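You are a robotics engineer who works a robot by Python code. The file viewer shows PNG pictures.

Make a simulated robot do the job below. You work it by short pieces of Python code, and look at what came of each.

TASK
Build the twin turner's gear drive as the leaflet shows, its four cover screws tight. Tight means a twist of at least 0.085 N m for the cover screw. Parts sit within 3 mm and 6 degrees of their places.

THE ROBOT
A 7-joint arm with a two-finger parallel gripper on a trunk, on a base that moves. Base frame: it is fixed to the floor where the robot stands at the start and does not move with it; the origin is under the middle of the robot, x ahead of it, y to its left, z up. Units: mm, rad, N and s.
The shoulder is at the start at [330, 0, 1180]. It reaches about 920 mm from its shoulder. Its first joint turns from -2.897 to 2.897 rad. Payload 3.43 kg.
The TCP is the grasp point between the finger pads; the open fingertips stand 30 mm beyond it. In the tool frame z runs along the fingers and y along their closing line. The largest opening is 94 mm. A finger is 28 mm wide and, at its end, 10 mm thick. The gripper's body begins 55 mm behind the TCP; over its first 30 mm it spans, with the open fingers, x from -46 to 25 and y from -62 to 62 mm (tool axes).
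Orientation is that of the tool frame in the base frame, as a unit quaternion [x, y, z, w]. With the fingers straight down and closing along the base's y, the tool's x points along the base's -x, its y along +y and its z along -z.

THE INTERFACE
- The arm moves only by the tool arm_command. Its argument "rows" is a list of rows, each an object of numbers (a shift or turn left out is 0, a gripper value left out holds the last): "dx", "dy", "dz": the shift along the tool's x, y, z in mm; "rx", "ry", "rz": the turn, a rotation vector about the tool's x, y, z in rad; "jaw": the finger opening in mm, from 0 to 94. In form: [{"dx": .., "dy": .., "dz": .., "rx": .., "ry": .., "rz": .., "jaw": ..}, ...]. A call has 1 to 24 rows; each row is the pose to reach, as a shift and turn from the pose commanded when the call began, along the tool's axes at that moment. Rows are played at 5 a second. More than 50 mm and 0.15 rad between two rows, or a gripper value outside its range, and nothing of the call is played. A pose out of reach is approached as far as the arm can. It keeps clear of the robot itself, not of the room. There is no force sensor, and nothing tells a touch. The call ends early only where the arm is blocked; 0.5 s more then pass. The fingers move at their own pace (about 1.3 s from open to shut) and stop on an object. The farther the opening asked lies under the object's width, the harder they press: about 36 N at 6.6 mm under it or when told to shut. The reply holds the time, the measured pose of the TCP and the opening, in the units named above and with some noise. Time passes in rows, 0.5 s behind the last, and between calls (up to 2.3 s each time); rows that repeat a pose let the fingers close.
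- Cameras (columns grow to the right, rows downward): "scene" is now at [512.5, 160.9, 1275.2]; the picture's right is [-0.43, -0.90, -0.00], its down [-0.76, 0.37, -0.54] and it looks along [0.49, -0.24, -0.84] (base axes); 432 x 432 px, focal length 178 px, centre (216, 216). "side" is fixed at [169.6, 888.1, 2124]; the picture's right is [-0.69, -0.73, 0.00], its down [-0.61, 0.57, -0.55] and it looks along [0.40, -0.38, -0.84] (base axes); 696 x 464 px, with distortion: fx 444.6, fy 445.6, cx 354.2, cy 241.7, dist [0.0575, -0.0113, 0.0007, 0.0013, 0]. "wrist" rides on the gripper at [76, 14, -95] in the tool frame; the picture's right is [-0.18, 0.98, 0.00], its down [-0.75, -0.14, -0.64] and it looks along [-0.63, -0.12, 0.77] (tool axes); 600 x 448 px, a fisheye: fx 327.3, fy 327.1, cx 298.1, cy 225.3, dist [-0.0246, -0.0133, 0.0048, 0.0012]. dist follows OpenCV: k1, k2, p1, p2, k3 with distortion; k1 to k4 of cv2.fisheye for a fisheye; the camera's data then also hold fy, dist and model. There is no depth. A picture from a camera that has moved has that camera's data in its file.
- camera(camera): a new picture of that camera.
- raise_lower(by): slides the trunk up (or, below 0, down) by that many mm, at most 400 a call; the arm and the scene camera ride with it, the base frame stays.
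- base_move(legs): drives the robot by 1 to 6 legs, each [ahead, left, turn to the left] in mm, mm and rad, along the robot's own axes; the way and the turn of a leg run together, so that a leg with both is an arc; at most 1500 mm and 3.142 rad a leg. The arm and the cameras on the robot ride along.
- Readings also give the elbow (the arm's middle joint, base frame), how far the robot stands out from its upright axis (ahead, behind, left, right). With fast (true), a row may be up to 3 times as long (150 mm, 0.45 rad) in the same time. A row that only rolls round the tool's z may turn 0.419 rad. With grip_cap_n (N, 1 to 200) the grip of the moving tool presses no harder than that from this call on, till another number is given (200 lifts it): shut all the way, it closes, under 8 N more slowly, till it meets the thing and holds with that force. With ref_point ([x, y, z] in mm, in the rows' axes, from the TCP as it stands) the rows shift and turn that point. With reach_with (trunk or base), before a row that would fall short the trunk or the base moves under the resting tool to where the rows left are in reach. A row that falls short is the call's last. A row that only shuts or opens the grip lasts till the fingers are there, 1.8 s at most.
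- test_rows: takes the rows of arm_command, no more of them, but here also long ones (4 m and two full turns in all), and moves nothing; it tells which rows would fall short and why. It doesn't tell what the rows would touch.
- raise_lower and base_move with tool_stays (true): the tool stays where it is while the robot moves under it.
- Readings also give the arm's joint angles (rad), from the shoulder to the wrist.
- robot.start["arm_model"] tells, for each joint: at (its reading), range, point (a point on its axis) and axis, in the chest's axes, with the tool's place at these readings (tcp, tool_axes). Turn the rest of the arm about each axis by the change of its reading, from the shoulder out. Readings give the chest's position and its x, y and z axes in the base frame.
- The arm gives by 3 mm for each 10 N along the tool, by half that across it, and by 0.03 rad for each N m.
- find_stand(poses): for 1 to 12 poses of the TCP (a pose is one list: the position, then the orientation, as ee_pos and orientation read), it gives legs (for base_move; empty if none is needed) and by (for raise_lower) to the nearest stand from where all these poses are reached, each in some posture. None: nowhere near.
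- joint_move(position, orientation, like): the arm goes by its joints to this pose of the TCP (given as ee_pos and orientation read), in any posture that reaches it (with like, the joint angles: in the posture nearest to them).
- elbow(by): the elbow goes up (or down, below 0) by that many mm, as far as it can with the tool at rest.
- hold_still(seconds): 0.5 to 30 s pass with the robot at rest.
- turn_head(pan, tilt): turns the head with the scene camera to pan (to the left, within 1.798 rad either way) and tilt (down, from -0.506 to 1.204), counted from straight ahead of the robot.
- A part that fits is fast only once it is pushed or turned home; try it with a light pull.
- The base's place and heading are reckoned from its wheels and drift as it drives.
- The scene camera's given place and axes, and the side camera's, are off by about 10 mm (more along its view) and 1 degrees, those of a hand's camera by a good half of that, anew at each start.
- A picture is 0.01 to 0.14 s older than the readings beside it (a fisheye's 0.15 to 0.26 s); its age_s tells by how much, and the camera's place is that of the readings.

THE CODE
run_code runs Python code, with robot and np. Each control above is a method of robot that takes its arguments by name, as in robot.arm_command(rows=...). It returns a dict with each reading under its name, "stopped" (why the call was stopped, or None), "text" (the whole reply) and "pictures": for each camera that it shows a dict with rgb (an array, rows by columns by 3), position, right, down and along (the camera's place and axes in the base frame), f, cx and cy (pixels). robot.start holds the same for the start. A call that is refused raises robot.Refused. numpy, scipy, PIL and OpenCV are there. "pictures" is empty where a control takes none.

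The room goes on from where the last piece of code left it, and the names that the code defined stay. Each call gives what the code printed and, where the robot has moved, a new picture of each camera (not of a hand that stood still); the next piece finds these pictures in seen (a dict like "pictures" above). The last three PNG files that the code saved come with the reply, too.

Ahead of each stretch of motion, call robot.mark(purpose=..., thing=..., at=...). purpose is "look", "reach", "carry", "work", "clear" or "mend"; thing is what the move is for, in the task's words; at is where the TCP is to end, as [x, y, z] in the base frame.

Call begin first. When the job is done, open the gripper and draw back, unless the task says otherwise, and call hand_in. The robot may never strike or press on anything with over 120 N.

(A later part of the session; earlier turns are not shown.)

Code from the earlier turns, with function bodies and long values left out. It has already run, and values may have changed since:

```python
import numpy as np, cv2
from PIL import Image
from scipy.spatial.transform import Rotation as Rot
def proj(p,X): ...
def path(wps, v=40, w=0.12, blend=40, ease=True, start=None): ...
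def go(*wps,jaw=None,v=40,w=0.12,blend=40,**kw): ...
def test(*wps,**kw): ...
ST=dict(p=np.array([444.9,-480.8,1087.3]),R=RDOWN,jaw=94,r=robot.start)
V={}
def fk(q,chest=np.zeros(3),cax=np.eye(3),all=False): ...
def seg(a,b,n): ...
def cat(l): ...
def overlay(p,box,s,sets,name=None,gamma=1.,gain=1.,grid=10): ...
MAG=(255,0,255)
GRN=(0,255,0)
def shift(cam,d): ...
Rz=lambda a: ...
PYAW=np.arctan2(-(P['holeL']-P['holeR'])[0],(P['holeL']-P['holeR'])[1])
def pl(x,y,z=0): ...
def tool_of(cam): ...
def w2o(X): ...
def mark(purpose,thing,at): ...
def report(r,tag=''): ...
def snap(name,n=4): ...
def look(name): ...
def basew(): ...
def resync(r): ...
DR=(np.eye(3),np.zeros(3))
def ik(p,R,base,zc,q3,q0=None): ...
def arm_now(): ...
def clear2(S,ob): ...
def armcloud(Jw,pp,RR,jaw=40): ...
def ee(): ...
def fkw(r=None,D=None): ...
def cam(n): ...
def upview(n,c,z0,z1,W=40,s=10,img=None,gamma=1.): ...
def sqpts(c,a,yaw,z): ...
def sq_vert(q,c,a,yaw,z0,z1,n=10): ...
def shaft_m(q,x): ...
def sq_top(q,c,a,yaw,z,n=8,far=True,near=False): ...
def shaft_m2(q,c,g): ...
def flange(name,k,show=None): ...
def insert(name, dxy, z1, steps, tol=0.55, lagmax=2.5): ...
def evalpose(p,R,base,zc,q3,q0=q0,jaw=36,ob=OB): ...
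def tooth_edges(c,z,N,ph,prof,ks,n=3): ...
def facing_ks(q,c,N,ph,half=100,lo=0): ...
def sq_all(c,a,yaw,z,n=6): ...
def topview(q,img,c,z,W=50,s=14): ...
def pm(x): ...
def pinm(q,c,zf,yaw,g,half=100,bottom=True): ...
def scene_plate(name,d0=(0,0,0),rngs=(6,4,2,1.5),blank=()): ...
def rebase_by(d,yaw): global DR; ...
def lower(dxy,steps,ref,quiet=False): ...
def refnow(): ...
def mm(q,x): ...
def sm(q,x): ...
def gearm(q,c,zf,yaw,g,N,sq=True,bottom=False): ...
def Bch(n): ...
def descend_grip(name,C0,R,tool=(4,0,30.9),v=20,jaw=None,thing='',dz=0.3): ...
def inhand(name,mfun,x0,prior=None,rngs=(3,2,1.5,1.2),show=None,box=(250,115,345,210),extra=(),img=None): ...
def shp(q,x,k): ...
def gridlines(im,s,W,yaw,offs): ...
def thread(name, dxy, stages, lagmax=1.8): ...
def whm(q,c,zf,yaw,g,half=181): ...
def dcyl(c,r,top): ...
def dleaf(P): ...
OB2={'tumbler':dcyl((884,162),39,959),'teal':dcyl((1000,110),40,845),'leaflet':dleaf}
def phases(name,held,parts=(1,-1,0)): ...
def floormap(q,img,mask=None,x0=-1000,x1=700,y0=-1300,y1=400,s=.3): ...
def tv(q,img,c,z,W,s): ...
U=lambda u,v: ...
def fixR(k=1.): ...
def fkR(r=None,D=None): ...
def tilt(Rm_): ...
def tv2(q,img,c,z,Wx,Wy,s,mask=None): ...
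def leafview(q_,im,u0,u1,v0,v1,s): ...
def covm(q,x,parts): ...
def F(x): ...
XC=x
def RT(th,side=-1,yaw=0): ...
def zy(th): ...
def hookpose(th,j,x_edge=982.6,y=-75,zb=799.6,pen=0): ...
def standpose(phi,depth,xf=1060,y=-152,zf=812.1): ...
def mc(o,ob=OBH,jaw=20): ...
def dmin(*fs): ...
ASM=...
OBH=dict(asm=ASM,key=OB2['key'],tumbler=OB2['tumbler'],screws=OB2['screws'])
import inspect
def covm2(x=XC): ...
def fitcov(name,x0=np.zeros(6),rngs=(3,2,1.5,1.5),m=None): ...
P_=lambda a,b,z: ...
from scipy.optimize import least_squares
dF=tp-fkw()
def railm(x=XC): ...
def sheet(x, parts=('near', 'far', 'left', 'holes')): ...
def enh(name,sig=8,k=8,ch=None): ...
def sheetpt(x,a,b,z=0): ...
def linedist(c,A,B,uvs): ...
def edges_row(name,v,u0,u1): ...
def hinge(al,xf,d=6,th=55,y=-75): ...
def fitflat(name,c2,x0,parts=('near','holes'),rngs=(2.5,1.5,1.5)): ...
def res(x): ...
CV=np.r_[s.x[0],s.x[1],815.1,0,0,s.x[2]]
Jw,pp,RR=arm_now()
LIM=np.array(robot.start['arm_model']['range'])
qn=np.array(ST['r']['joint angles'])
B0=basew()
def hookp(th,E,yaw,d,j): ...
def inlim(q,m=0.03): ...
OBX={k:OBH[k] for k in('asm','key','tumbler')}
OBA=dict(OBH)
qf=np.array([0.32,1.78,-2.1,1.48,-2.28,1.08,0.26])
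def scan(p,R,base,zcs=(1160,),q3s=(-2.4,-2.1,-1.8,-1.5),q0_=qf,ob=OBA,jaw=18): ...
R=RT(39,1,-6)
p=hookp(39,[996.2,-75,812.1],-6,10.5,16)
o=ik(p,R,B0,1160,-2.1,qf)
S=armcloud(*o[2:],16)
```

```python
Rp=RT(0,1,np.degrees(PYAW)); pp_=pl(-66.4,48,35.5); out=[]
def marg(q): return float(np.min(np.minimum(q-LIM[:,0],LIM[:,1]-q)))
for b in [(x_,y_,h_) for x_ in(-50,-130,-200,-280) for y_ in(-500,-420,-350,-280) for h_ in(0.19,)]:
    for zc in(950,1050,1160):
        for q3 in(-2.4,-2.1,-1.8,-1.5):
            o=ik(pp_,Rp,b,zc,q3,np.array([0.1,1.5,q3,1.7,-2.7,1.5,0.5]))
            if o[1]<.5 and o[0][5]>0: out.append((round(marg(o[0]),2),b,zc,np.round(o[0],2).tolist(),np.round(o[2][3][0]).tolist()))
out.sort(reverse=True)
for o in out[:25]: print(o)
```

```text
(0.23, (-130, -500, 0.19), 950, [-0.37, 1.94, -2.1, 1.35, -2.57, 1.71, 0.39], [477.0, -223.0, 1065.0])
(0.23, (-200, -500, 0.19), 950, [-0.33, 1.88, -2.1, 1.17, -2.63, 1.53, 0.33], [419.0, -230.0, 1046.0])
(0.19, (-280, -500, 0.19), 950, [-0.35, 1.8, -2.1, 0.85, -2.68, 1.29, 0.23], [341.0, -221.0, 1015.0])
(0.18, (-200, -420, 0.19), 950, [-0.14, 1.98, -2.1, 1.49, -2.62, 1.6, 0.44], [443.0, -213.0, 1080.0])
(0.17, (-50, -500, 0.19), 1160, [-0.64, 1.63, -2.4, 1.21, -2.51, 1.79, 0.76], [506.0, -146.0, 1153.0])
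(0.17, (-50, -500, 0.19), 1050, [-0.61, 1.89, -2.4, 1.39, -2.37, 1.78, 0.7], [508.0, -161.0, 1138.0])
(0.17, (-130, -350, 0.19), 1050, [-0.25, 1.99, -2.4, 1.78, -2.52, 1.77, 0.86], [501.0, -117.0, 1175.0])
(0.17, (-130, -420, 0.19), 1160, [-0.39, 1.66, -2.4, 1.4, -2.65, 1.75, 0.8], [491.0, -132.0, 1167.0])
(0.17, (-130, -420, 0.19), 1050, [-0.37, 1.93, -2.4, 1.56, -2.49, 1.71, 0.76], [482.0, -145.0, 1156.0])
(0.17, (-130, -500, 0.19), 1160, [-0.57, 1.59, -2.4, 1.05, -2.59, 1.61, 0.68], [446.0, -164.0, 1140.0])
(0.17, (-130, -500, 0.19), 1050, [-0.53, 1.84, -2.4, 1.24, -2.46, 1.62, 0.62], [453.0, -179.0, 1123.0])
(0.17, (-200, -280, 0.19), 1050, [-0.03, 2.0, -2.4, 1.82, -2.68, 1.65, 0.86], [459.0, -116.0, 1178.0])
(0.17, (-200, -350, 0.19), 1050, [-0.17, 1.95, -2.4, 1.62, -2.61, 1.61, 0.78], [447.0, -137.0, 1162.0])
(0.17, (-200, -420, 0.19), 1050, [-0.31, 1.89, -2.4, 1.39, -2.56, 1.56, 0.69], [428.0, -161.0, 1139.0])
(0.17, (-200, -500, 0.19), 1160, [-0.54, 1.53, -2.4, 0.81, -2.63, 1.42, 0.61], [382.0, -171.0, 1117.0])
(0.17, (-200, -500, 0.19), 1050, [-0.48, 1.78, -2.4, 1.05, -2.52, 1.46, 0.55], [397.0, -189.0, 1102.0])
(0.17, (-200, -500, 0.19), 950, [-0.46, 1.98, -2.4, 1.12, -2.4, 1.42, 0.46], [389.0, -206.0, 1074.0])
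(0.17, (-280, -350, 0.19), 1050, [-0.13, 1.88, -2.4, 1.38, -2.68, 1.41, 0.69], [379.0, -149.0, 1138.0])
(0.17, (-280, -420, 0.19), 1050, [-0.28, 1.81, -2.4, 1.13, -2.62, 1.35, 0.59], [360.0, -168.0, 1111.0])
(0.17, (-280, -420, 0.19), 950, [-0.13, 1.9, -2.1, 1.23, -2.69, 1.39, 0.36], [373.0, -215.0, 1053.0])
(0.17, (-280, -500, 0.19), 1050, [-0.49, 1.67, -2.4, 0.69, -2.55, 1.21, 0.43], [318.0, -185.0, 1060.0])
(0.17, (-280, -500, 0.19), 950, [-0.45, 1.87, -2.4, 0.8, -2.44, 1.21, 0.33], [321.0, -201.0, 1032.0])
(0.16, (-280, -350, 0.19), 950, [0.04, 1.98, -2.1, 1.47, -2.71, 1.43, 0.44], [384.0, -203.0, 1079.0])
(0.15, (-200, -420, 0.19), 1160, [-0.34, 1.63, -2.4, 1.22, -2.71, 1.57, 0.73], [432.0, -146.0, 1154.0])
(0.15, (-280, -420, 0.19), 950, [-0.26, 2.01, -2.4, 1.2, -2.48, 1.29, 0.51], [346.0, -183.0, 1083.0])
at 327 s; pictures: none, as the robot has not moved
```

```python
OBW={k:OBA[k] for k in('asm','key','tumbler')}
def best_ik(p,R,b,zc,q0s,q3s=(-2.4,-2.1,-1.8,-1.5,-1.2),ob=OBW,jaw=16,parts=('wrist','fore','elbow','flange','cam')):
    res=[]
    for q3 in q3s:
        for q0_ in q0s:
            q0_=np.array(q0_,float); q0_[2]=q3
            o=ik(np.array(p,float),R,b,zc,q3,q0_); q=o[0].copy(); q[6]=(q[6]+np.pi)%(2*np.pi)-np.pi
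            if o[1]<.5 and marg(q)>.05 and q[5]<0:
                S=armcloud(*o[2:],jaw); S={k:S[k] for k in parts}; c_=clear2(S,ob); k=min(c_,key=lambda k:c_[k][0])
                res.append((c_[k][0],k,c_[k][1],round(marg(q),2),np.round(q,2).tolist()))
    return res
Rh=RT(38,-1,-6); ph=hookp(38,[996.2,-75,812.1],-6,10.5,16)
import time; t0=time.time()
for b in [(-100,-250,.19),(-100,-150,0),(-100,-50,0),(-150,-150,0.),(-150,-50,-.1),(-50,-150,0),(0,-50,0),(-100,50,-.2)]:
    for zc in(1160,1280):
        r_=best_ik(ph,Rh,b,zc,[[0,1.5,-2,1.2,0.3,-.6,1.2]],q3s=(-2.4,-2.0,-1.6))
        print(b,zc,[(a[0],a[2],a[4]) for a in r_])
print(time.time()-t0)
```

```text
(-100, -250, 0.19) 1160 [(0, 'fore', [0.4, 1.56, -2.4, 1.18, 0.57, -0.7, 0.44]), (0, 'fore', [0.5, 1.34, -2.0, 1.15, 0.44, -0.85, 0.1]), (0, 'fore', [0.5, 1.11, -1.6, 1.11, 0.25, -0.95, -0.22])]
(-100, -250, 0.19) 1280 [(0, 'fore', [0.28, 1.24, -2.4, 0.74, 0.46, -0.54, 0.46]), (0, 'fore', [0.33, 1.1, -2.0, 0.69, 0.3, -0.61, 0.17]), (0, 'fore', [0.3, 0.98, -1.6, 0.63, 0.12, -0.63, -0.07])]
(-100, -150, 0) 1160 [(0, 'fore', [0.3, 1.57, -2.4, 1.25, 0.5, -0.69, 0.46]), (0, 'fore', [0.41, 1.34, -2.0, 1.22, 0.4, -0.84, 0.08]), (0, 'fore', [0.41, 1.09, -1.6, 1.19, 0.24, -0.95, -0.26])]
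(-100, -150, 0) 1280 [(0, 'fore', [0.2, 1.26, -2.4, 0.84, 0.36, -0.55, 0.51]), (0, 'fore', [0.26, 1.11, -2.0, 0.8, 0.23, -0.62, 0.17]), (0, 'fore', [0.25, 0.95, -1.6, 0.76, 0.08, -0.65, -0.11])]
(-100, -50, 0) 1160 [(0, 'wrist', [0.48, 1.57, -2.4, 1.26, 0.39, -0.57, 0.45]), (0, 'fore', [0.59, 1.34, -2.0, 1.26, 0.38, -0.73, -0.01]), (0, 'fore', [0.61, 1.08, -1.6, 1.24, 0.28, -0.85, -0.39])]
(-100, -50, 0) 1280 [(0, 'fore', [0.39, 1.27, -2.4, 0.86, 0.2, -0.44, 0.53]), (0, 'fore', [0.46, 1.1, -2.0, 0.85, 0.17, -0.51, 0.1]), (0, 'fore', [0.45, 0.94, -1.6, 0.83, 0.1, -0.56, -0.26])]
(-150, -150, 0.0) 1160 [(0, 'fore', [0.18, 1.49, -2.4, 0.93, 0.69, -0.54, 0.27]), (0, 'fore', [0.25, 1.33, -2.0, 0.9, 0.55, -0.68, -0.03]), (0, 'fore', [0.25, 1.16, -1.6, 0.85, 0.37, -0.77, -0.3])]
(-150, -150, 0.0) 1280 []
(-150, -50, -0.1) 1160 [(0, 'fore', [0.2, 1.5, -2.4, 0.95, 0.62, -0.47, 0.26]), (0, 'fore', [0.27, 1.33, -2.0, 0.93, 0.54, -0.61, -0.08]), (0, 'fore', [0.27, 1.16, -1.6, 0.9, 0.39, -0.72, -0.38])]
(-150, -50, -0.1) 1280 []
(-50, -150, 0) 1160 [(0, 'fore', [0.38, 1.62, -2.4, 1.48, 0.4, -0.82, 0.57]), (0, 'fore', [0.52, 1.32, -2.0, 1.47, 0.31, -0.99, 0.13]), (0, 'fore', [0.54, 1.01, -1.6, 1.43, 0.14, -1.09, -0.27])]
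(-50, -150, 0) 1280 [(0, 'fore', [0.32, 1.32, -2.4, 1.15, 0.22, -0.73, 0.6]), (0, 'fore', [0.43, 1.08, -2.0, 1.12, 0.1, -0.81, 0.19]), (0, 'fore', [0.44, 0.85, -1.6, 1.09, -0.05, -0.83, -0.16])]
(0, -50, 0) 1160 [(0, 'fore', [0.66, 1.64, -2.4, 1.69, 0.19, -0.82, 0.58]), (0, 'fore', [0.84, 1.27, -2.0, 1.69, 0.19, -0.98, 0.02]), (0, 'fore', [0.86, 0.88, -1.6, 1.67, 0.1, -1.1, -0.48])]
(0, -50, 0) 1280 [(0, 'fore', [0.63, 1.33, -2.4, 1.39, 0.0, -0.76, 0.59]), (0, 'fore', [0.8, 1.01, -2.0, 1.38, -0.04, -0.81, 0.04]), (0, 'fore', [0.82, 0.7, -1.6, 1.36, -0.1, -0.83, -0.43])]
(-100, 50, -0.2) 1160 [(0, 'wrist', [0.32, 1.56, -2.4, 1.21, 0.38, -0.5, 0.42]), (0, 'fore', [0.43, 1.34, -2.0, 1.22, 0.4, -0.66, -0.05]), (0, 'fore', [0.44, 1.09, -1.6, 1.2, 0.32, -0.8, -0.44])]
(-100, 50, -0.2) 1280 [(0, 'fore', [0.22, 1.25, -2.4, 0.78, 0.17, -0.35, 0.53]), (0, 'fore', [0.28, 1.1, -2.0, 0.79, 0.19, -0.43, 0.06]), (0, 'fore', [0.27, 0.95, -1.6, 0.77, 0.15, -0.49, -0.31])]
4.187512636184692
at 327 s; pictures: none, as the robot has not moved
```

```python
def fkq(q,base=None,zc=None):
    base=basew() if base is None else base; zc=ST['r']['chest position'][2] if zc is None else zc
    ch=np.array([base[0]+330.3*np.cos(base[2]),base[1]+330.3*np.sin(base[2]),zc]); cax=Rz(base[2]).T
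    pp,RR,J=fk(q,ch,cax,True); return [(cax.T@a+ch,cax.T@b) for a,b in J],pp,RR
TH=38; Rh=RT(TH,1,-6); ph=hookp(TH,[996.2,-75,812.1],-6,10.5,16); print(ph)
def simflip(pA,RA,q3A,pB,RB,q3B):
    qa=ik(np.array(pA,float),RA,B0,1158,q3A,qn)[0]; qb=ik(np.array(pB,float),RB,B0,1158,q3B,qf)[0]; print(np.round(qa,2),np.round(qb,2))
    for s in np.linspace(0,1,9):
        o=fkq(qa+(qb-qa)*s); c_=clear2(armcloud(*o,20),OBA); k=min(c_,key=lambda k:c_[k][0])
        print('  ',s,np.round(o[1]),'dev %.0f'%np.linalg.norm(o[1]-(np.array(pA)*(1-s)+np.array(pB)*s)),k,c_[k])
    return qa,qb
qa,qb=simflip([965,-40,1010],RT(42,-1,18),-2.05,[965,-40,985],RT(38,1,15),-2.05)
qa,qb=simflip([965,-75,1000],RT(50,-1,0),-2.05,[950,-70,960],RT(38,1,-6),-2.05)
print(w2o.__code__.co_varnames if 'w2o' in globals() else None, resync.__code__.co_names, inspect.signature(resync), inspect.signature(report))
```

```text
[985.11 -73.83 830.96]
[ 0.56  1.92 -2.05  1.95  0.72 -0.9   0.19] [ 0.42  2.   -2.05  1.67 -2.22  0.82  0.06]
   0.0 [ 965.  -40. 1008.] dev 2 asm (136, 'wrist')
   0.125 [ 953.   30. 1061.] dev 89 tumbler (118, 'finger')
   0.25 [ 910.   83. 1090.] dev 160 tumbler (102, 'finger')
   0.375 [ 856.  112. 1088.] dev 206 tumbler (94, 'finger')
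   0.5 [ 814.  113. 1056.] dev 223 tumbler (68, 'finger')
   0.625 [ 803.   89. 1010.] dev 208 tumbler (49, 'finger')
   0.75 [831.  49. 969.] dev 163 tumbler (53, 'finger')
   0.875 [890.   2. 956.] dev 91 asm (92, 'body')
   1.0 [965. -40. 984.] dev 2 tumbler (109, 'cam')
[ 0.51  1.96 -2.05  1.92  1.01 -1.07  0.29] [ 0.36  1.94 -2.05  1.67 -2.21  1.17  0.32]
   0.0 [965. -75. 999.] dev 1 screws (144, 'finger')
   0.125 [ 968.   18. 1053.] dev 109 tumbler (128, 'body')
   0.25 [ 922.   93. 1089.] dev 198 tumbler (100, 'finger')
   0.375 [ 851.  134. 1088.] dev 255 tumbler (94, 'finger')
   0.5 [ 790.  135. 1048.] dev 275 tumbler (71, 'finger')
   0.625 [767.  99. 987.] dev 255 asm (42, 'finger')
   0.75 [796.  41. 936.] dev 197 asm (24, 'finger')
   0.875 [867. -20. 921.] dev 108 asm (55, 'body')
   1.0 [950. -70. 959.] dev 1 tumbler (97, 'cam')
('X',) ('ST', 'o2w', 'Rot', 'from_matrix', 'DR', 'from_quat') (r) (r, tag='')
at 327 s; pictures: none, as the robot has not moved
```

```python
def solve124(p,q3,q5,q6,q7,qi):
    f=lambda v:fkq(np.array([v[0],v[1],q3,v[2],q5,q6,q7]))[1]-p
    s=least_squares(f,[qi[0],qi[1],qi[3]]); v=s.x; return np.array([v[0],v[1],q3,v[2],q5,q6,q7])
qn=np.array(ST['r']['joint angles'])
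zh=Rh.apply([0,0,1]); hov=ph-28*zh+[0,0,14]
qh=ik(hov,Rh,B0,1158,-2.1,qf)[0]; print(qn,qh,hov)
def qs(s,p):
    w=qn+(qh-qn)*s; return solve124(np.array(p,float),-2.1,w[4],w[5],w[6],w)
qA=qs(.25,[975,-70,1000]); qB=qs(.72,[950,-60,985])
for q in(qA,qB):
    o=fkq(q); print(np.round(q,2),np.round(o[1]),np.round(o[2][:,2],2),np.round(o[2][:,0],2))
for s in np.linspace(0,1,7):
    o=fkq(qA+(qB-qA)*s); c_=clear2(armcloud(*o,20),OBA); k=min(c_,key=lambda k:c_[k][0])
    print('  ',round(s,2),np.round(o[1]),'dev %.0f'%np.linalg.norm(o[1]-(fkq(qA)[1]*(1-s)+fkq(qB)[1]*s)),k,c_[k])
RA=Rot.from_matrix(fkq(qA)[2]); RB=Rot.from_matrix(fkq(qB)[2])
def simrows(wps,q_,q3=-2.1,jaw=17,ob=OBA,start=None,step=3,base=None,zc=1158,**kw):
    P=path(wps,start=start,**kw)
    for i,(p,R) in enumerate(P):
        o=ik(p,R,basew() if base is None else base,zc,q3,q_); q_=o[0]
        if i%step==0 or i==len(P)-1: print('  ',i,np.round(p),np.round(q_,2).tolist(),'%.1f'%o[1],mc(o,ob,jaw))
simrows([(ST['p']+[0,0,45],RT(52,-1,3)),(fkq(qA)[1],RA)],qn)
try: simrows([(hov+[-12,3,55],Rh),(hov,Rh)],qB,start=(fkq(qB)[1],RB),step=2)
except Exception as e: print(e)
```

```text
[ 0.48  1.74 -2.11  1.78  0.92 -1.04  0.25] [ 0.33  1.72 -2.1   1.56 -2.41  1.17  0.36] [963.17 -71.53 862.2 ]
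[ 0.77  1.79 -2.1   1.89  0.09 -0.49  0.28] [ 975.  -70. 1000.] [ 0.69  0.54 -0.48] [ 0.61 -0.79 -0.01]
[ 0.54  2.03 -2.1   1.56 -1.48  0.55  0.33] [950. -60. 985.] [ 0.5   0.32 -0.8 ] [0.44 0.7  0.56]
   0.0 [ 975.  -70. 1000.] dev 0 key (101, 'fore')
   0.17 [ 955.  -28. 1025.] dev 51 key (127, 'fore')
   0.33 [ 929.   -1. 1030.] dev 84 tumbler (115, 'finger')
   0.5 [ 908.    9. 1019.] dev 96 tumbler (92, 'finger')
   0.67 [ 902.    0. 1000.] dev 85 tumbler (93, 'finger')
   0.83 [917. -24. 985.] dev 53 tumbler (115, 'finger')
   1.0 [950. -60. 985.] dev 0 asm (136, 'body')
   0 [978. -74. 912.] [0.49, 1.76, -2.1, 1.8, 0.91, -1.04, 0.23] 0.0 (84, 'screws', 'finger')
   3 [977. -73. 959.] [0.61, 1.82, -2.1, 1.92, 0.63, -0.86, 0.22] 0.0 (103, 'asm', 'wrist')
   6 [975. -71. 990.] [0.74, 1.79, -2.1, 1.92, 0.25, -0.6, 0.23] 0.0 (111, 'asm', 'wrist')
   9 [ 975.  -70. 1000.] [0.77, 1.78, -2.1, 1.89, 0.08, -0.49, 0.28] 0.0 (101, 'key', 'fore')
   0 [950. -61. 980.] [0.52, 2.03, -2.1, 1.56, -1.56, 0.58, 0.36] 0.0 (131, 'asm', 'body')
   2 [950. -63. 963.] [0.46, 2.01, -2.1, 1.58, -1.79, 0.72, 0.43] 0.0 (115, 'asm', 'body')
   4 [951. -65. 946.] [0.41, 1.97, -2.1, 1.61, -1.99, 0.88, 0.44] 0.0 (101, 'asm', 'body')
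   6 [951. -67. 930.] [0.36, 1.92, -2.1, 1.63, -2.16, 1.04, 0.42] 0.0 (86, 'asm', 'body')
   8 [955. -69. 899.] [0.33, 1.81, -2.1, 1.62, -2.33, 1.17, 0.37] 0.0 (65, 'asm', 'body')
   10 [963. -71. 863.] [0.33, 1.72, -2.1, 1.56, -2.41, 1.17, 0.36] 0.0 (38, 'screws', 'body')
   11 [963. -72. 862.] [0.33, 1.72, -2.1, 1.56, -2.41, 1.17, 0.36] 0.0 (37, 'screws', 'body')
at 327 s; pictures: none, as the robot has not moved
```

```python
mark('mend','clear cover',hov)
go((ST['p']+[0,0,45],RT(52,-1,3)),(fkq(qA)[1],RA),jaw=17,grip_cap_n=200,w=.14)
print(ST['r']['joint angles'])
def jmove(p,R,like):
    r=robot.joint_move(position=[float(v) for v in w2o(np.array(p,float))],orientation=[float(v) for v in (Rot.from_matrix(DR[0].T)*R).as_quat()],like=[float(v) for v in like])
    ST['r']={k:v for k,v in r.items() if k!='pictures'}; ST['r']['pictures']={}; ST['p']=np.array(p,float); ST['R']=R; print(r['stopped'],r['text']); return r
qq=np.array(ST['r']['joint angles'])
if abs(qq[2]+2.1)<.35 and np.abs(qq-qA).max()<.6:
    r=jmove(fkq(qB)[1],RB,qB); print(fkw(),ST['p'],(fkR()*RB.inv()).as_rotvec())
```

```text
t 329.2 ee [ 971.32  -70.34 1007.  ] ee-cmd [-3.68 -0.34  7.  ] rot [0.006, 0.002, -0.006] jaw 16.8 q [0.81, 1.7, -2.0, 1.94, 0.22, -0.56, 0.06] 
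[0.813, 1.703, -1.997, 1.937, 0.22, -0.562, 0.061]
None time: 332.2
ee_pos: [954.2, -19.9, 984.2]
orientation: [0.839, 0.446, 0.31, -0.043]
grip_width: 16.8
joint angles: [0.552, 2.018, -2.084, 1.559, -1.492, 0.56, 0.332]
elbow: [722.7, -351.9, 1302.5]
trunk travel left (down, up): [-354.0, 256.0]
robot x, y, heading: [64.7, -354.7, 0.241]
stands out: [979.0, 450.0, 343.0, 333.0]
chest position: [385.9, -278.1, 1158.1]
chest axes: [[0.971, 0.239, -0.0002], [-0.239, 0.971, 0.0], [0.0002, 0.0001, 1.0]]
head pan, tilt: [-1.548, 0.901]
[949.32 -59.27 985.21] [949.92 -60.05 984.9 ] [0. 0. 0.]
at 332 s; pictures: scene, wrist, side
```

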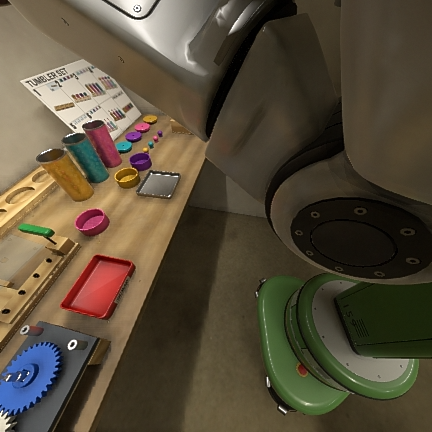

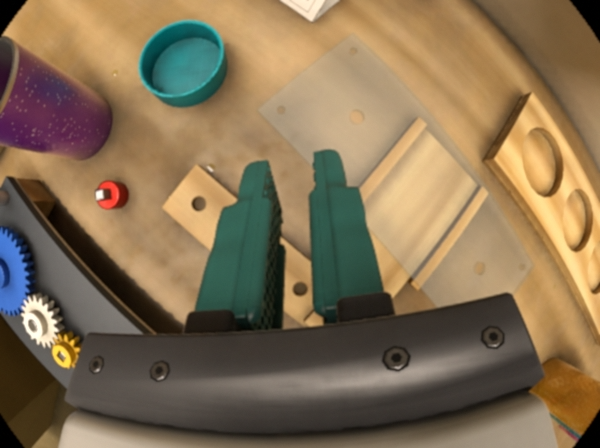

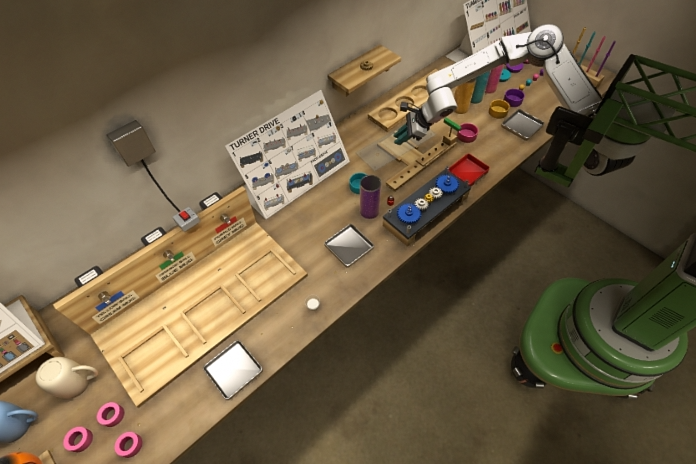

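```python
snap('w102',n=8)
c=cam('w102'); print(c['tp'],ST['p'])
def rails2(x=XC):
    cx,cy,yaw,zt,th,W,L,xr0,xr1,yr,wr,zb=x[:12]; R_=Rz(yaw); P=lambda a,b,z:np.array([cx,cy,0])+R_@[a,b,0]+[0,0,z]; zr=zt-th; out=[]
    for s in(-1,1):
        out+=[seg(P(xr0+3,s*yr+wr,zr),P(xr1-3,s*yr+wr,zr),16),seg(P(xr0+3,s*yr-wr,zr),P(xr1-3,s*yr-wr,zr),16)]
        out+=[seg(P(xx,s*yr-wr*.7,zr),P(xx,s*yr+wr*.7,zr),5) for xx in (xr0,xr1)]
    return cat(out)
def sheetall(x,g=(62.6,164.9,100,6.1,47,150,2.3),parts=('edges','holes','small'),z=2.95):
    W,L,yh,rh,xs_,ys_,rs=g; R_=Rot.from_rotvec(x[3:6]).as_matrix(); P=lambda a,b,z:x[:3]+R_@[a,b,z]; out=[]
    if 'edges' in parts:
        out+=[seg(P(s*W,k*65,z),P(s*W,k*(L-4),z),14) for s in(-1,1) for k in(-1,1)]+[seg(P(-W+4,s*L,z),P(W-4,s*L,z),16) for s in(-1,1)]
    def ring(a,b,r,n):
        t=np.linspace(0,2*np.pi,n,endpoint=False); return (np.array([P(a+r*np.cos(u),b+r*np.sin(u),z) for u in t]),np.array([R_@[-np.sin(u),np.cos(u),0] for u in t]))
    if 'holes' in parts: out+=[ring(0,s*yh,rh,20) for s in(-1,1)]
    if 'small' in parts: out+=[ring(k*xs_,s*ys_,rs,8) for s in(-1,1) for k in(-1,1)]
    return cat(out)
x,info,c2=fitcov('w102',np.array([1.3,1.8,0,0,0,0]),m=rails2(),rngs=(3,2,1.5,1.5)); print(np.round(x,4).tolist(),{k:info[k] for k in ('n','med','sd')})
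a=overlay(c2,(240,20,550,330),4,[(proj(c2,sheetall(CV)[0]),MAG),(proj(c2,rails2()[0]),GRN)],name='o.png',grid=20)
```

```text
[950.98 -61.46 984.79] [949.92 -60.05 984.9 ]
[-3.5762, 4.3181, 2.3942, -0.0037, 0.0027, 0.0029] {'n': [44], 'med': [0.17], 'sd': array([1.13, 0.97, 0.78, 0.  , 0.  , 0.  ])}
at 332 s; pictures: o.png
```

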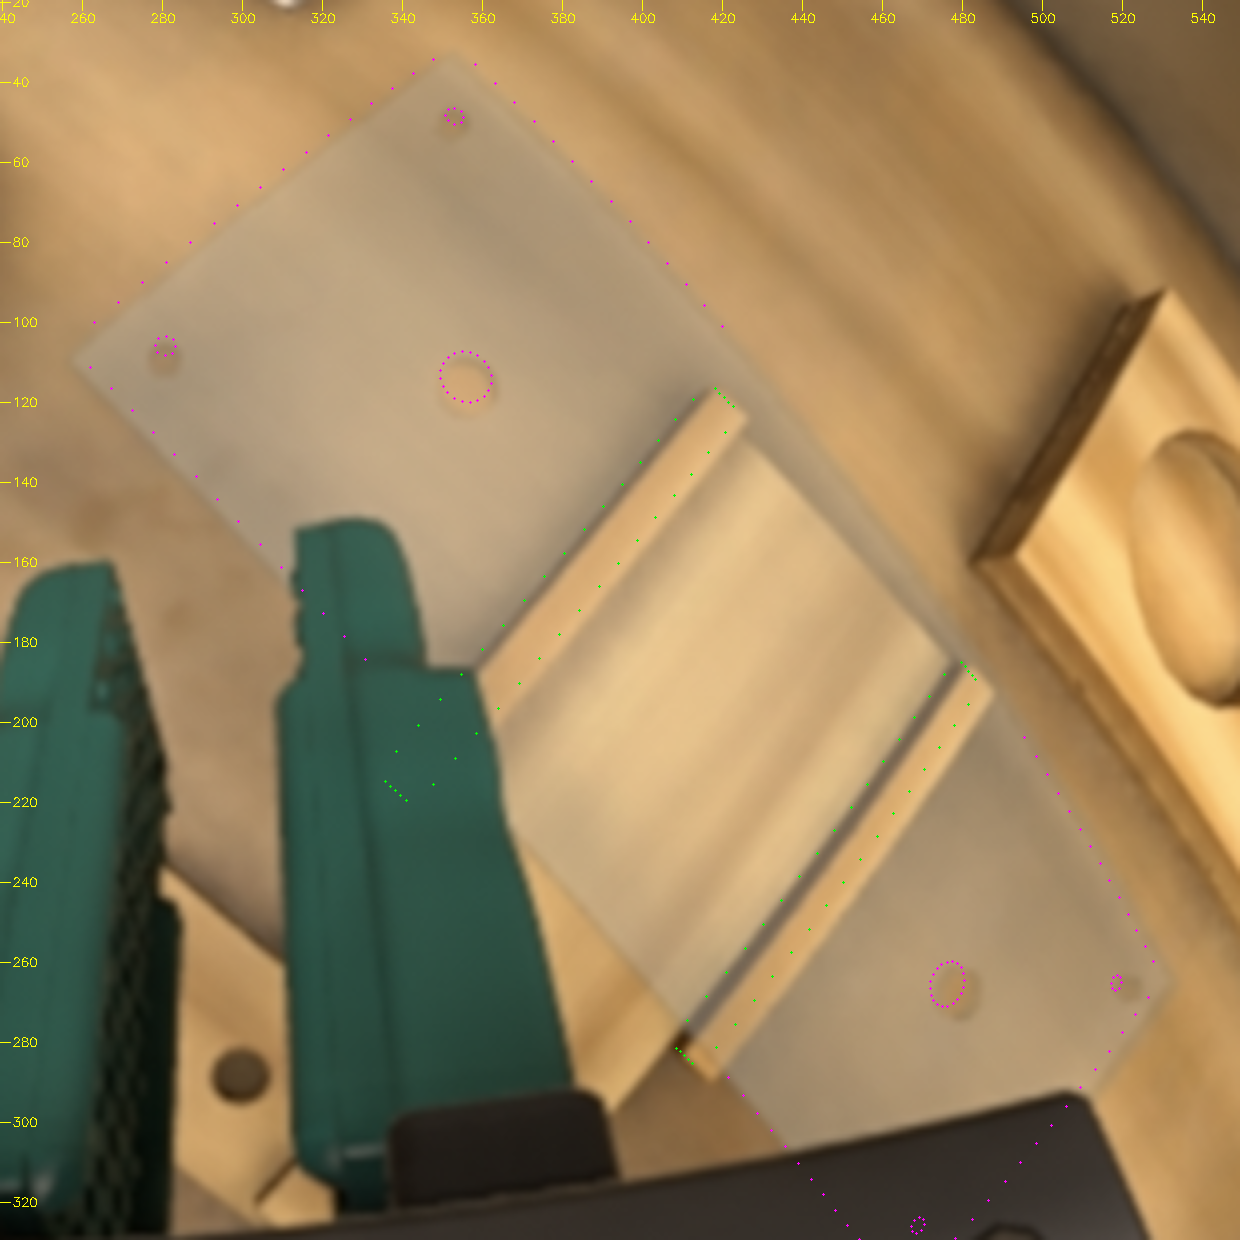

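```python
cx,cy,yaw,zt,th,W,L,xr0,xr1,yr,wr,zb=XC[:12]; P_=lambda a,b,z:np.array([cx,cy,0])+Rz(yaw)@[a,b,0]+[0,0,z]
Xs=np.array([P_(xr1,yr+wr,zt-th),P_(xr1,yr-wr,zt-th),P_(xr1,-yr+wr,zt-th),P_(xr1,-yr-wr,zt-th),P_(xr0,-yr+wr,zt-th),P_(xr0,-yr-wr,zt-th)])
uv=np.array([[418.5,116.3],[427,124.3],[481.5,184.8],[488,192.8],[412,283],[419,290]])
s0=least_squares(lambda x:np.r_[(proj(shift(c,x),Xs)-uv).ravel()/.7,x[:3]/2,x[3:]/.004],np.zeros(6)); print(s0.x,np.round(s0.fun,1))
x,info,c2=fitcov('w102',s0.x,m=rails2(),rngs=(1.5,1.5)); print(np.round(x,4).tolist(),{k:info[k] for k in ('n','med','sd')})
print(tool_of(c2)[0]-fkw(), dF)
im=V['w102']['f32']; sat=(im[...,2]/im.sum(2)*900)[...,None].repeat(3,2).astype(np.float32)
ims=[]
for (u,v) in((356,116),(479,267),(281,108),(353,50),(522,266)):
    t=cv2.GaussianBlur(sat[...,0],(0,0),.5)[v-14:v+14,u-14:u+14]; t=(t-t.min())/(t.max()-t.min())*255
    g=im.mean(2)[v-14:v+14,u-14:u+14]; g=(g-g.min())/(g.max()-g.min())*255
    T=np.vstack([cv2.resize(a,None,fx=10,fy=10,interpolation=cv2.INTER_CUBIC) for a in(t,g)]).clip(0,255).astype(np.uint8); T=np.dstack([T]*3).copy()
    for z in(2.95,-2.95):
      for k in(0,280):
        for p in proj(c2,sheetall(CV,parts=('holes','small'),z=z)[0]):
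            a,b=(p[0]-u+14+.5)*10,(p[1]-v+14+.5)*10
            if 0<a<280 and 0<b<280: cv2.circle(T,(int(a),int(b+k)),1,MAG if z>0 else GRN,-1)
    ims.append(T)
Image.fromarray(np.hstack(ims)).save('o2.png')
a=overlay(c2,(240,20,550,330),4,[(proj(c2,sheetall(CV)[0]),MAG),(proj(c2,rails2()[0]),GRN)],name='o.png',grid=20)
```

```text
[-2.86  4.73 -0.8   0.01  0.   -0.  ] [ 0.7 -0.2  0.2  0.1  0.8  0.2  0.3 -0.6 -1.6  0.2 -1.1 -0.1 -1.4  2.4 -0.4  1.7  0.1 -1.2]
[-2.4217, 2.6494, -1.3299, 0.0104, 0.0005, -0.0026] {'n': [70], 'med': [0.12], 'sd': array([0.99, 0.83, 0.63, 0.  , 0.  , 0.  ])}
[-0.86  1.64 -1.89] [ 1.94 -0.08 -1.28]
code212:7: RuntimeWarning: invalid value encountered in divide
  im=V['w102']['f32']; sat=(im[...,2]/im.sum(2)*900)[...,None].repeat(3,2).astype(np.float32)
at 332 s; pictures: o2.png, o.png
```

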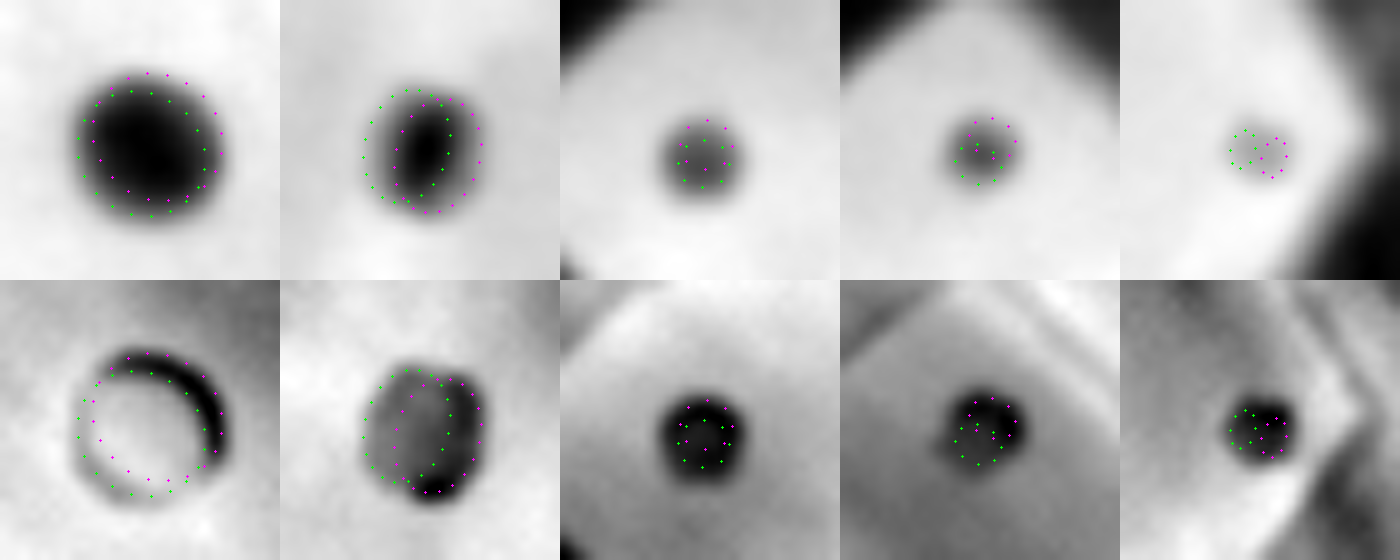

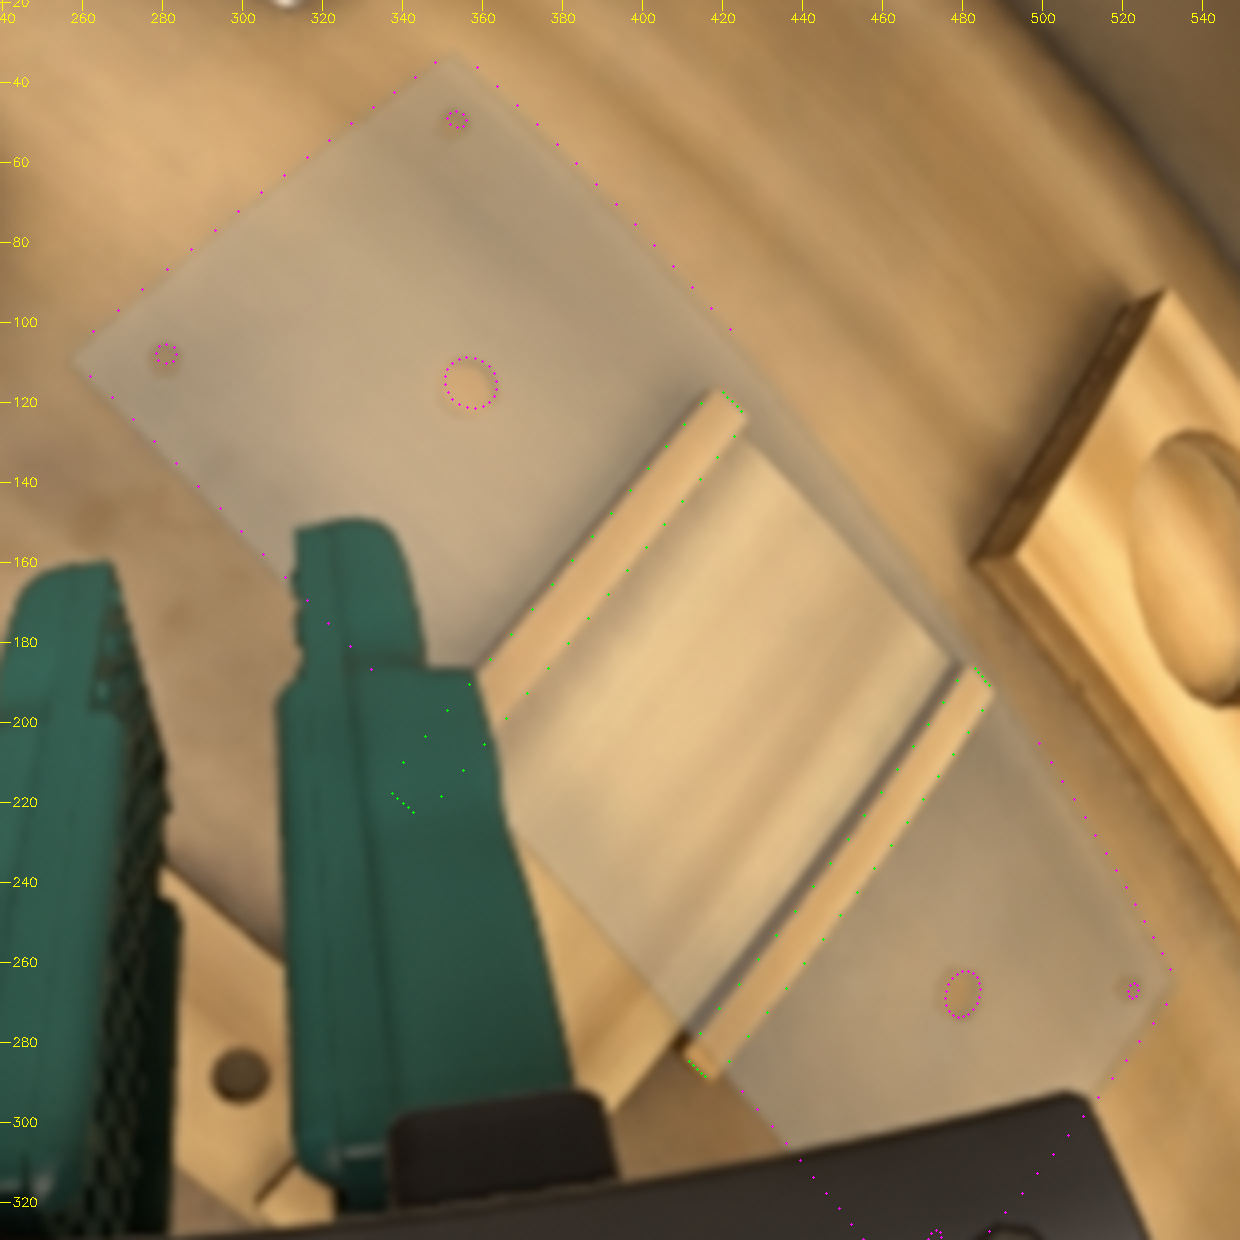

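```python
mark('mend','clear cover',hov)
test((hov+[-12,3,55],Rh),(hov,Rh))
go((hov+[-12,3,55],Rh),(hov,Rh),w=.14)
look('w103')
c=cam('w103'); print(c['tp'],fkw(),ST['p']); print(clear2(armcloud(*arm_now(),17),OB2))
a=overlay(c,(100,0,600,330),3,[(proj(c,sheetall(CV)[0]),MAG),(proj(c,rails2()[0]),GRN)],name='o.png',grid=20)
```

```text
12 rows
every row is in reach
 t 334.8 ee [964.46 -71.4  862.9 ] ee-cmd [1.29 0.12 0.7 ] rot [0.002, 0.003, -0.001] jaw 16.8 q [0.28, 1.78, -2.19, 1.55, -2.36, 1.11, 0.43] 
 t 335.3 ee [964.46 -71.3  862.9 ] ee-cmd [1.3  0.22 0.7 ] rot [0.002, 0.003, -0.001] jaw 16.8 q [0.28, 1.78, -2.19, 1.55, -2.36, 1.11, 0.43] 
[965.27 -72.7  863.48] [965.19 -70.41 863.99] [963.17 -71.53 862.2 ]
{'tumbler': (82, 'cam'), 'teal': (101, 'cam'), 'leaflet': (170, 'finger'), 'ytumb': (330, 'elbow'), 'pink': (257, 'body'), 'key': (183, 'body'), 'plate': (36, 'flange'), 'shL': (144, 'wrist'), 'shR': (59, 'flange'), 'rack': (31, 'finger'), 'screws': (39, 'body'), 'bench': (29, 'finger')}
at 335 s; pictures: scene, wrist, side, o.png
```

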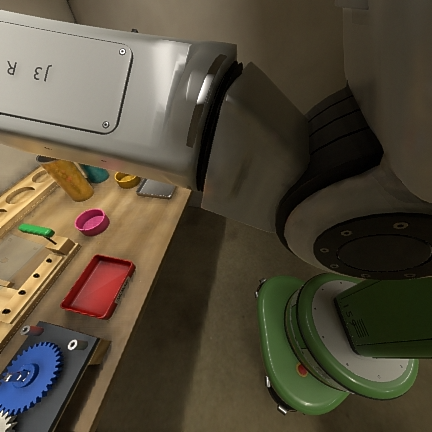

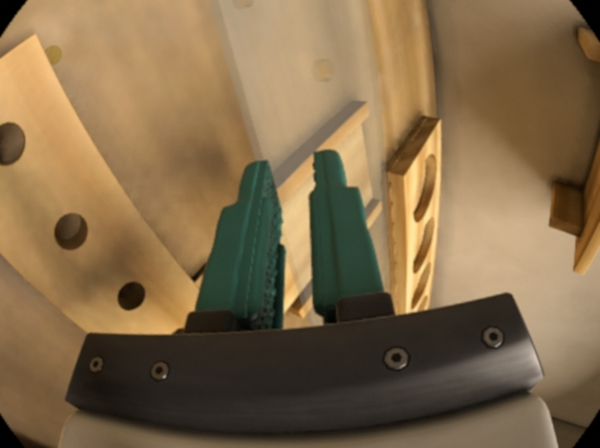

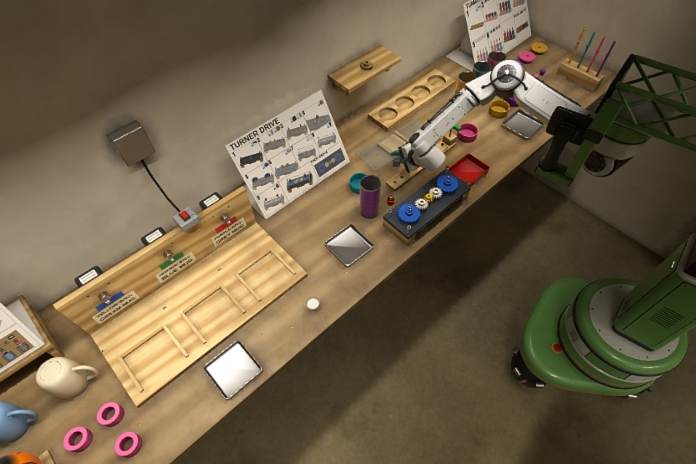

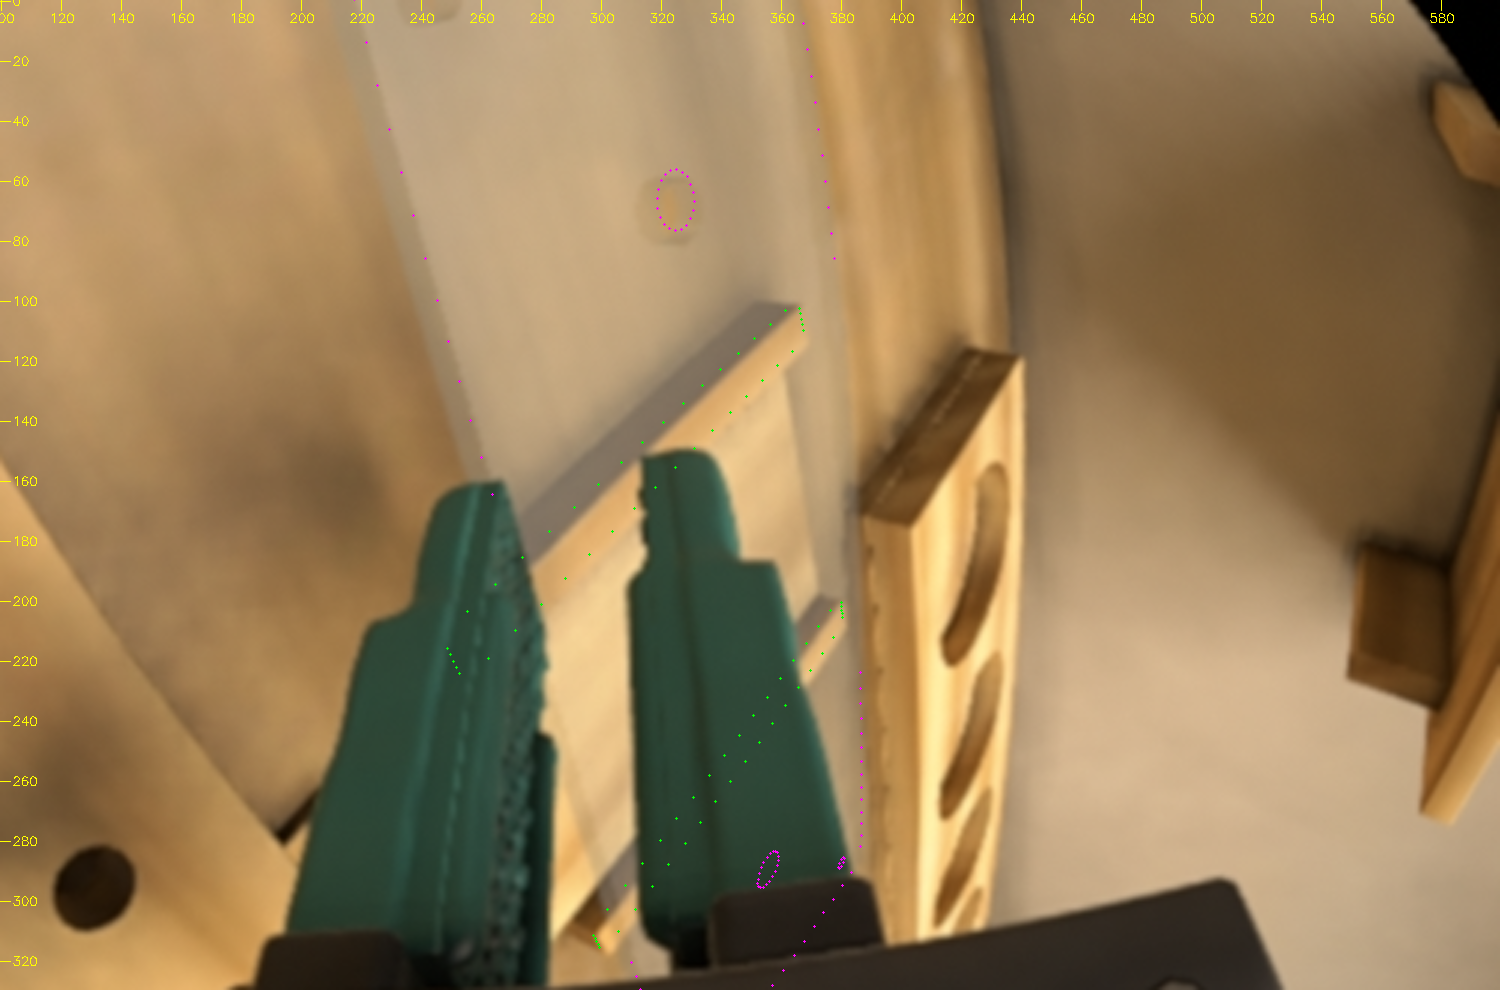

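```python
def hookm(X=None,rail=True):
    X=CV if X is None else X; out=[seg(sheetpt(X,-62.6,90,z),sheetpt(X,-62.6,160,z),24) for z in(2.95,-2.95)]
    out+=[seg(sheetpt(X,62.6,0,2.95),sheetpt(X,62.6,160,2.95),16)]
    if rail:
        out+=[seg(P_(xr0+25,yr+k*wr,zt-th),P_(xr1-3,yr+k*wr,zt-th),24) for k in(1,-1)]+[seg(P_(xr1,yr-wr*.6,zt-th),P_(xr1,yr+wr*.6,zt-th),5),seg(P_(xr1,yr+wr,zt-th-2),P_(xr1,yr+wr,zb+2),5)]
        out+=[seg(P_(xr0+25,yr+wr,zb),P_(xr1-3,yr+wr,zb),20)]
        out+=[seg(P_(xr1-35,-yr+k*wr,zt-th),P_(xr1-3,-yr+k*wr,zt-th),6) for k in(1,-1)]
    return cat(out)
x,info,c2=fitcov('w103',np.array([0,1.7,0,0,0,0]),m=hookm(),rngs=(2.5,2,1.5,1.5)); print(np.round(x,4).tolist(),{k:info[k] for k in ('n','med','sd')})
tp,tR=tool_of(c2); print('true',tp,'true-cmd',tp-ST['p'],'true-fk',tp-fkw(),'rot',np.round((Rot.from_matrix(tR)*ST['R'].inv()).as_rotvec(),4))
a=overlay(c2,(190,0,410,240),5,[(proj(c2,hookm()[0]),MAG),(proj(c2,sheetall(CV,g=(62.6,164.9,100,6.7,47,150,3.4),parts=('holes','small'))[0]),GRN)],name='o.png',grid=20)
```

```text
[1.0336, 1.4621, -2.0853, -0.0009, -0.0028, -0.0025] {'n': [88], 'med': [0.19], 'sd': array([0.26, 0.4 , 0.55, 0.  , 0.  , 0.  ])}
true [966.29 -71.42 861.61] true-cmd [ 3.12  0.1  -0.59] true-fk [ 1.1  -1.01 -2.38] rot [ 0.  0. -0.]
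at 335 s; pictures: o.png
```

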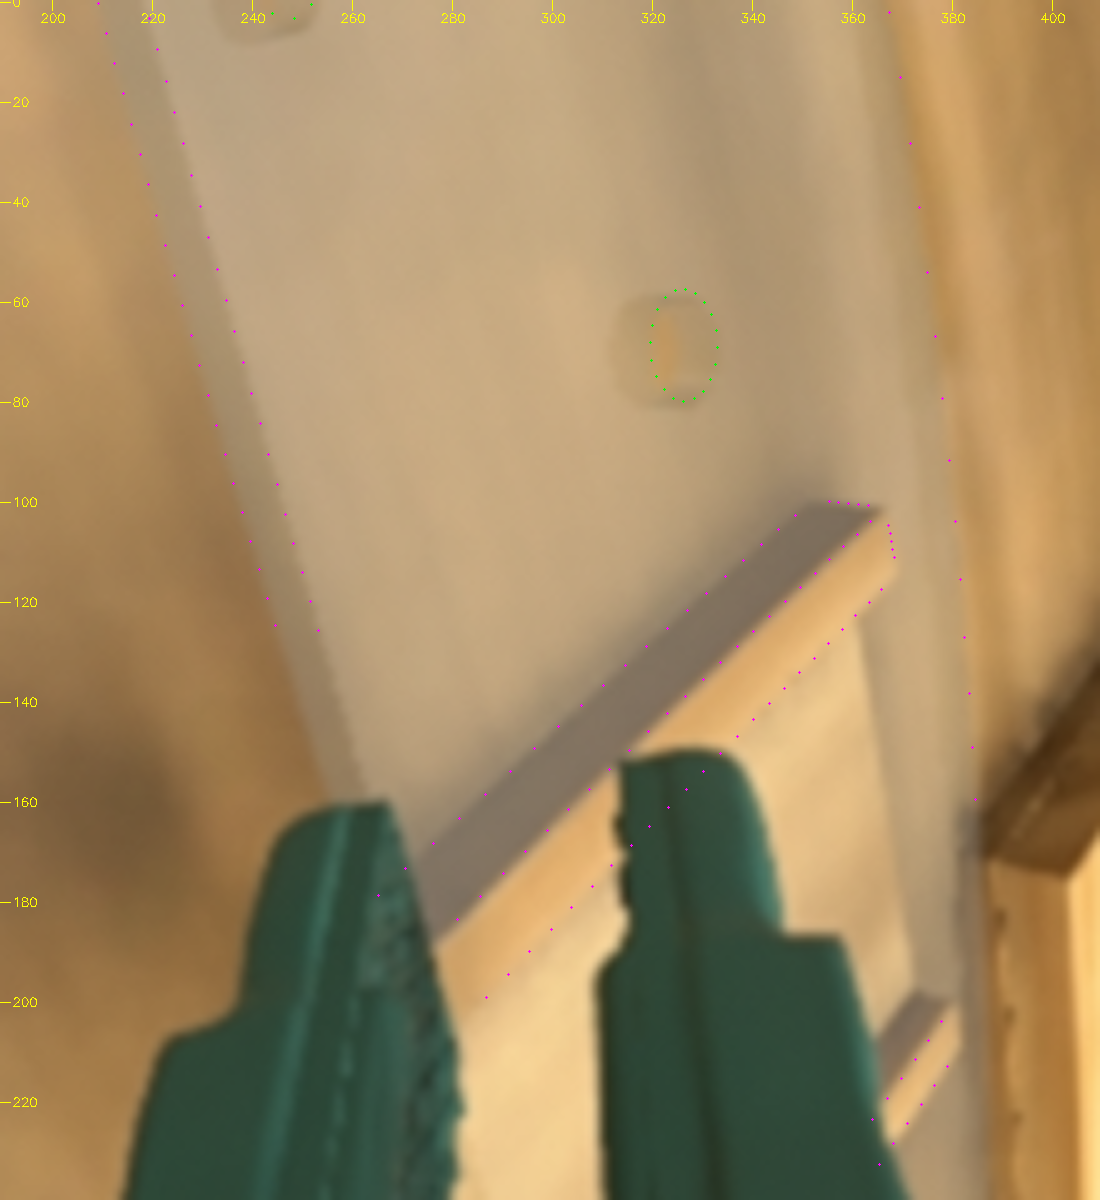

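```python
off=tp-ST['p']; dF=tp-fkw()
E0=sheetpt(CV,-62.6,69.7,-2.95); print(E0)
zh=Rh.apply([0,0,1]); nh=Rh.apply([0,1,0]); ph=hookp(38,E0,-6,10.5,17.6); print(ph,zh,nh)
mark('reach','clear cover',ph)
go((ph-17*zh-2*nh-off,Rh),(ph-3.5*zh-1.5*nh-off,Rh),v=9,blend=6)
look('w104')
x,info,c2=fitcov('w104',x,m=hookm(),rngs=(2.5,2,1.5,1.5)); print(np.round(x,4).tolist(),{k:info[k] for k in ('n','med','sd')})
tp,tR=tool_of(c2); print('true',tp,'true-cmd',tp-ST['p'],'fk+dF',fkw()+dF,'E in tool',tR.T@(E0-tp),'rot',np.round((Rot.from_matrix(tR)*ST['R'].inv()).as_rotvec(),4).tolist())
a=overlay(c2,(190,0,410,240),5,[(proj(c2,hookm()[0]),MAG),(proj(c2,[E0]),GRN)],name='o.png',grid=20)
```

```text
[996.11 -74.97 812.15]
[985.52 -73.85 831.64] [ 0.78 -0.08 -0.62] [ 0.61 -0.06  0.79]
 t 336.7 ee [980.21 -72.79 833.3 ] ee-cmd [1.48 0.78 0.09] rot [0.002, 0.003, -0.001] jaw 17.1 q [0.26, 1.71, -2.21, 1.46, -2.4, 1.07, 0.41] 
 t 337.2 ee [980.21 -72.69 833.3 ] ee-cmd [1.48 0.88 0.09] rot [0.002, 0.003, -0.001] jaw 17.1 q [0.26, 1.71, -2.21, 1.46, -2.4, 1.07, 0.41] 
[0.549, 0.625, -1.4014, -0.0027, 0.0017, -0.0029] {'n': [88], 'med': [0.2], 'sd': array([0.2 , 0.34, 0.47, 0.  , 0.  , 0.  ])}
true [981.28 -72.98 832.1 ] true-cmd [ 2.55  0.59 -1.11] fk+dF [981.08 -72.87 831.93] E in tool [-0.35 -6.42 24.09] rot [0.0006, 0.0034, -0.0056]
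at 337 s; pictures: scene, wrist, side, o.png
```

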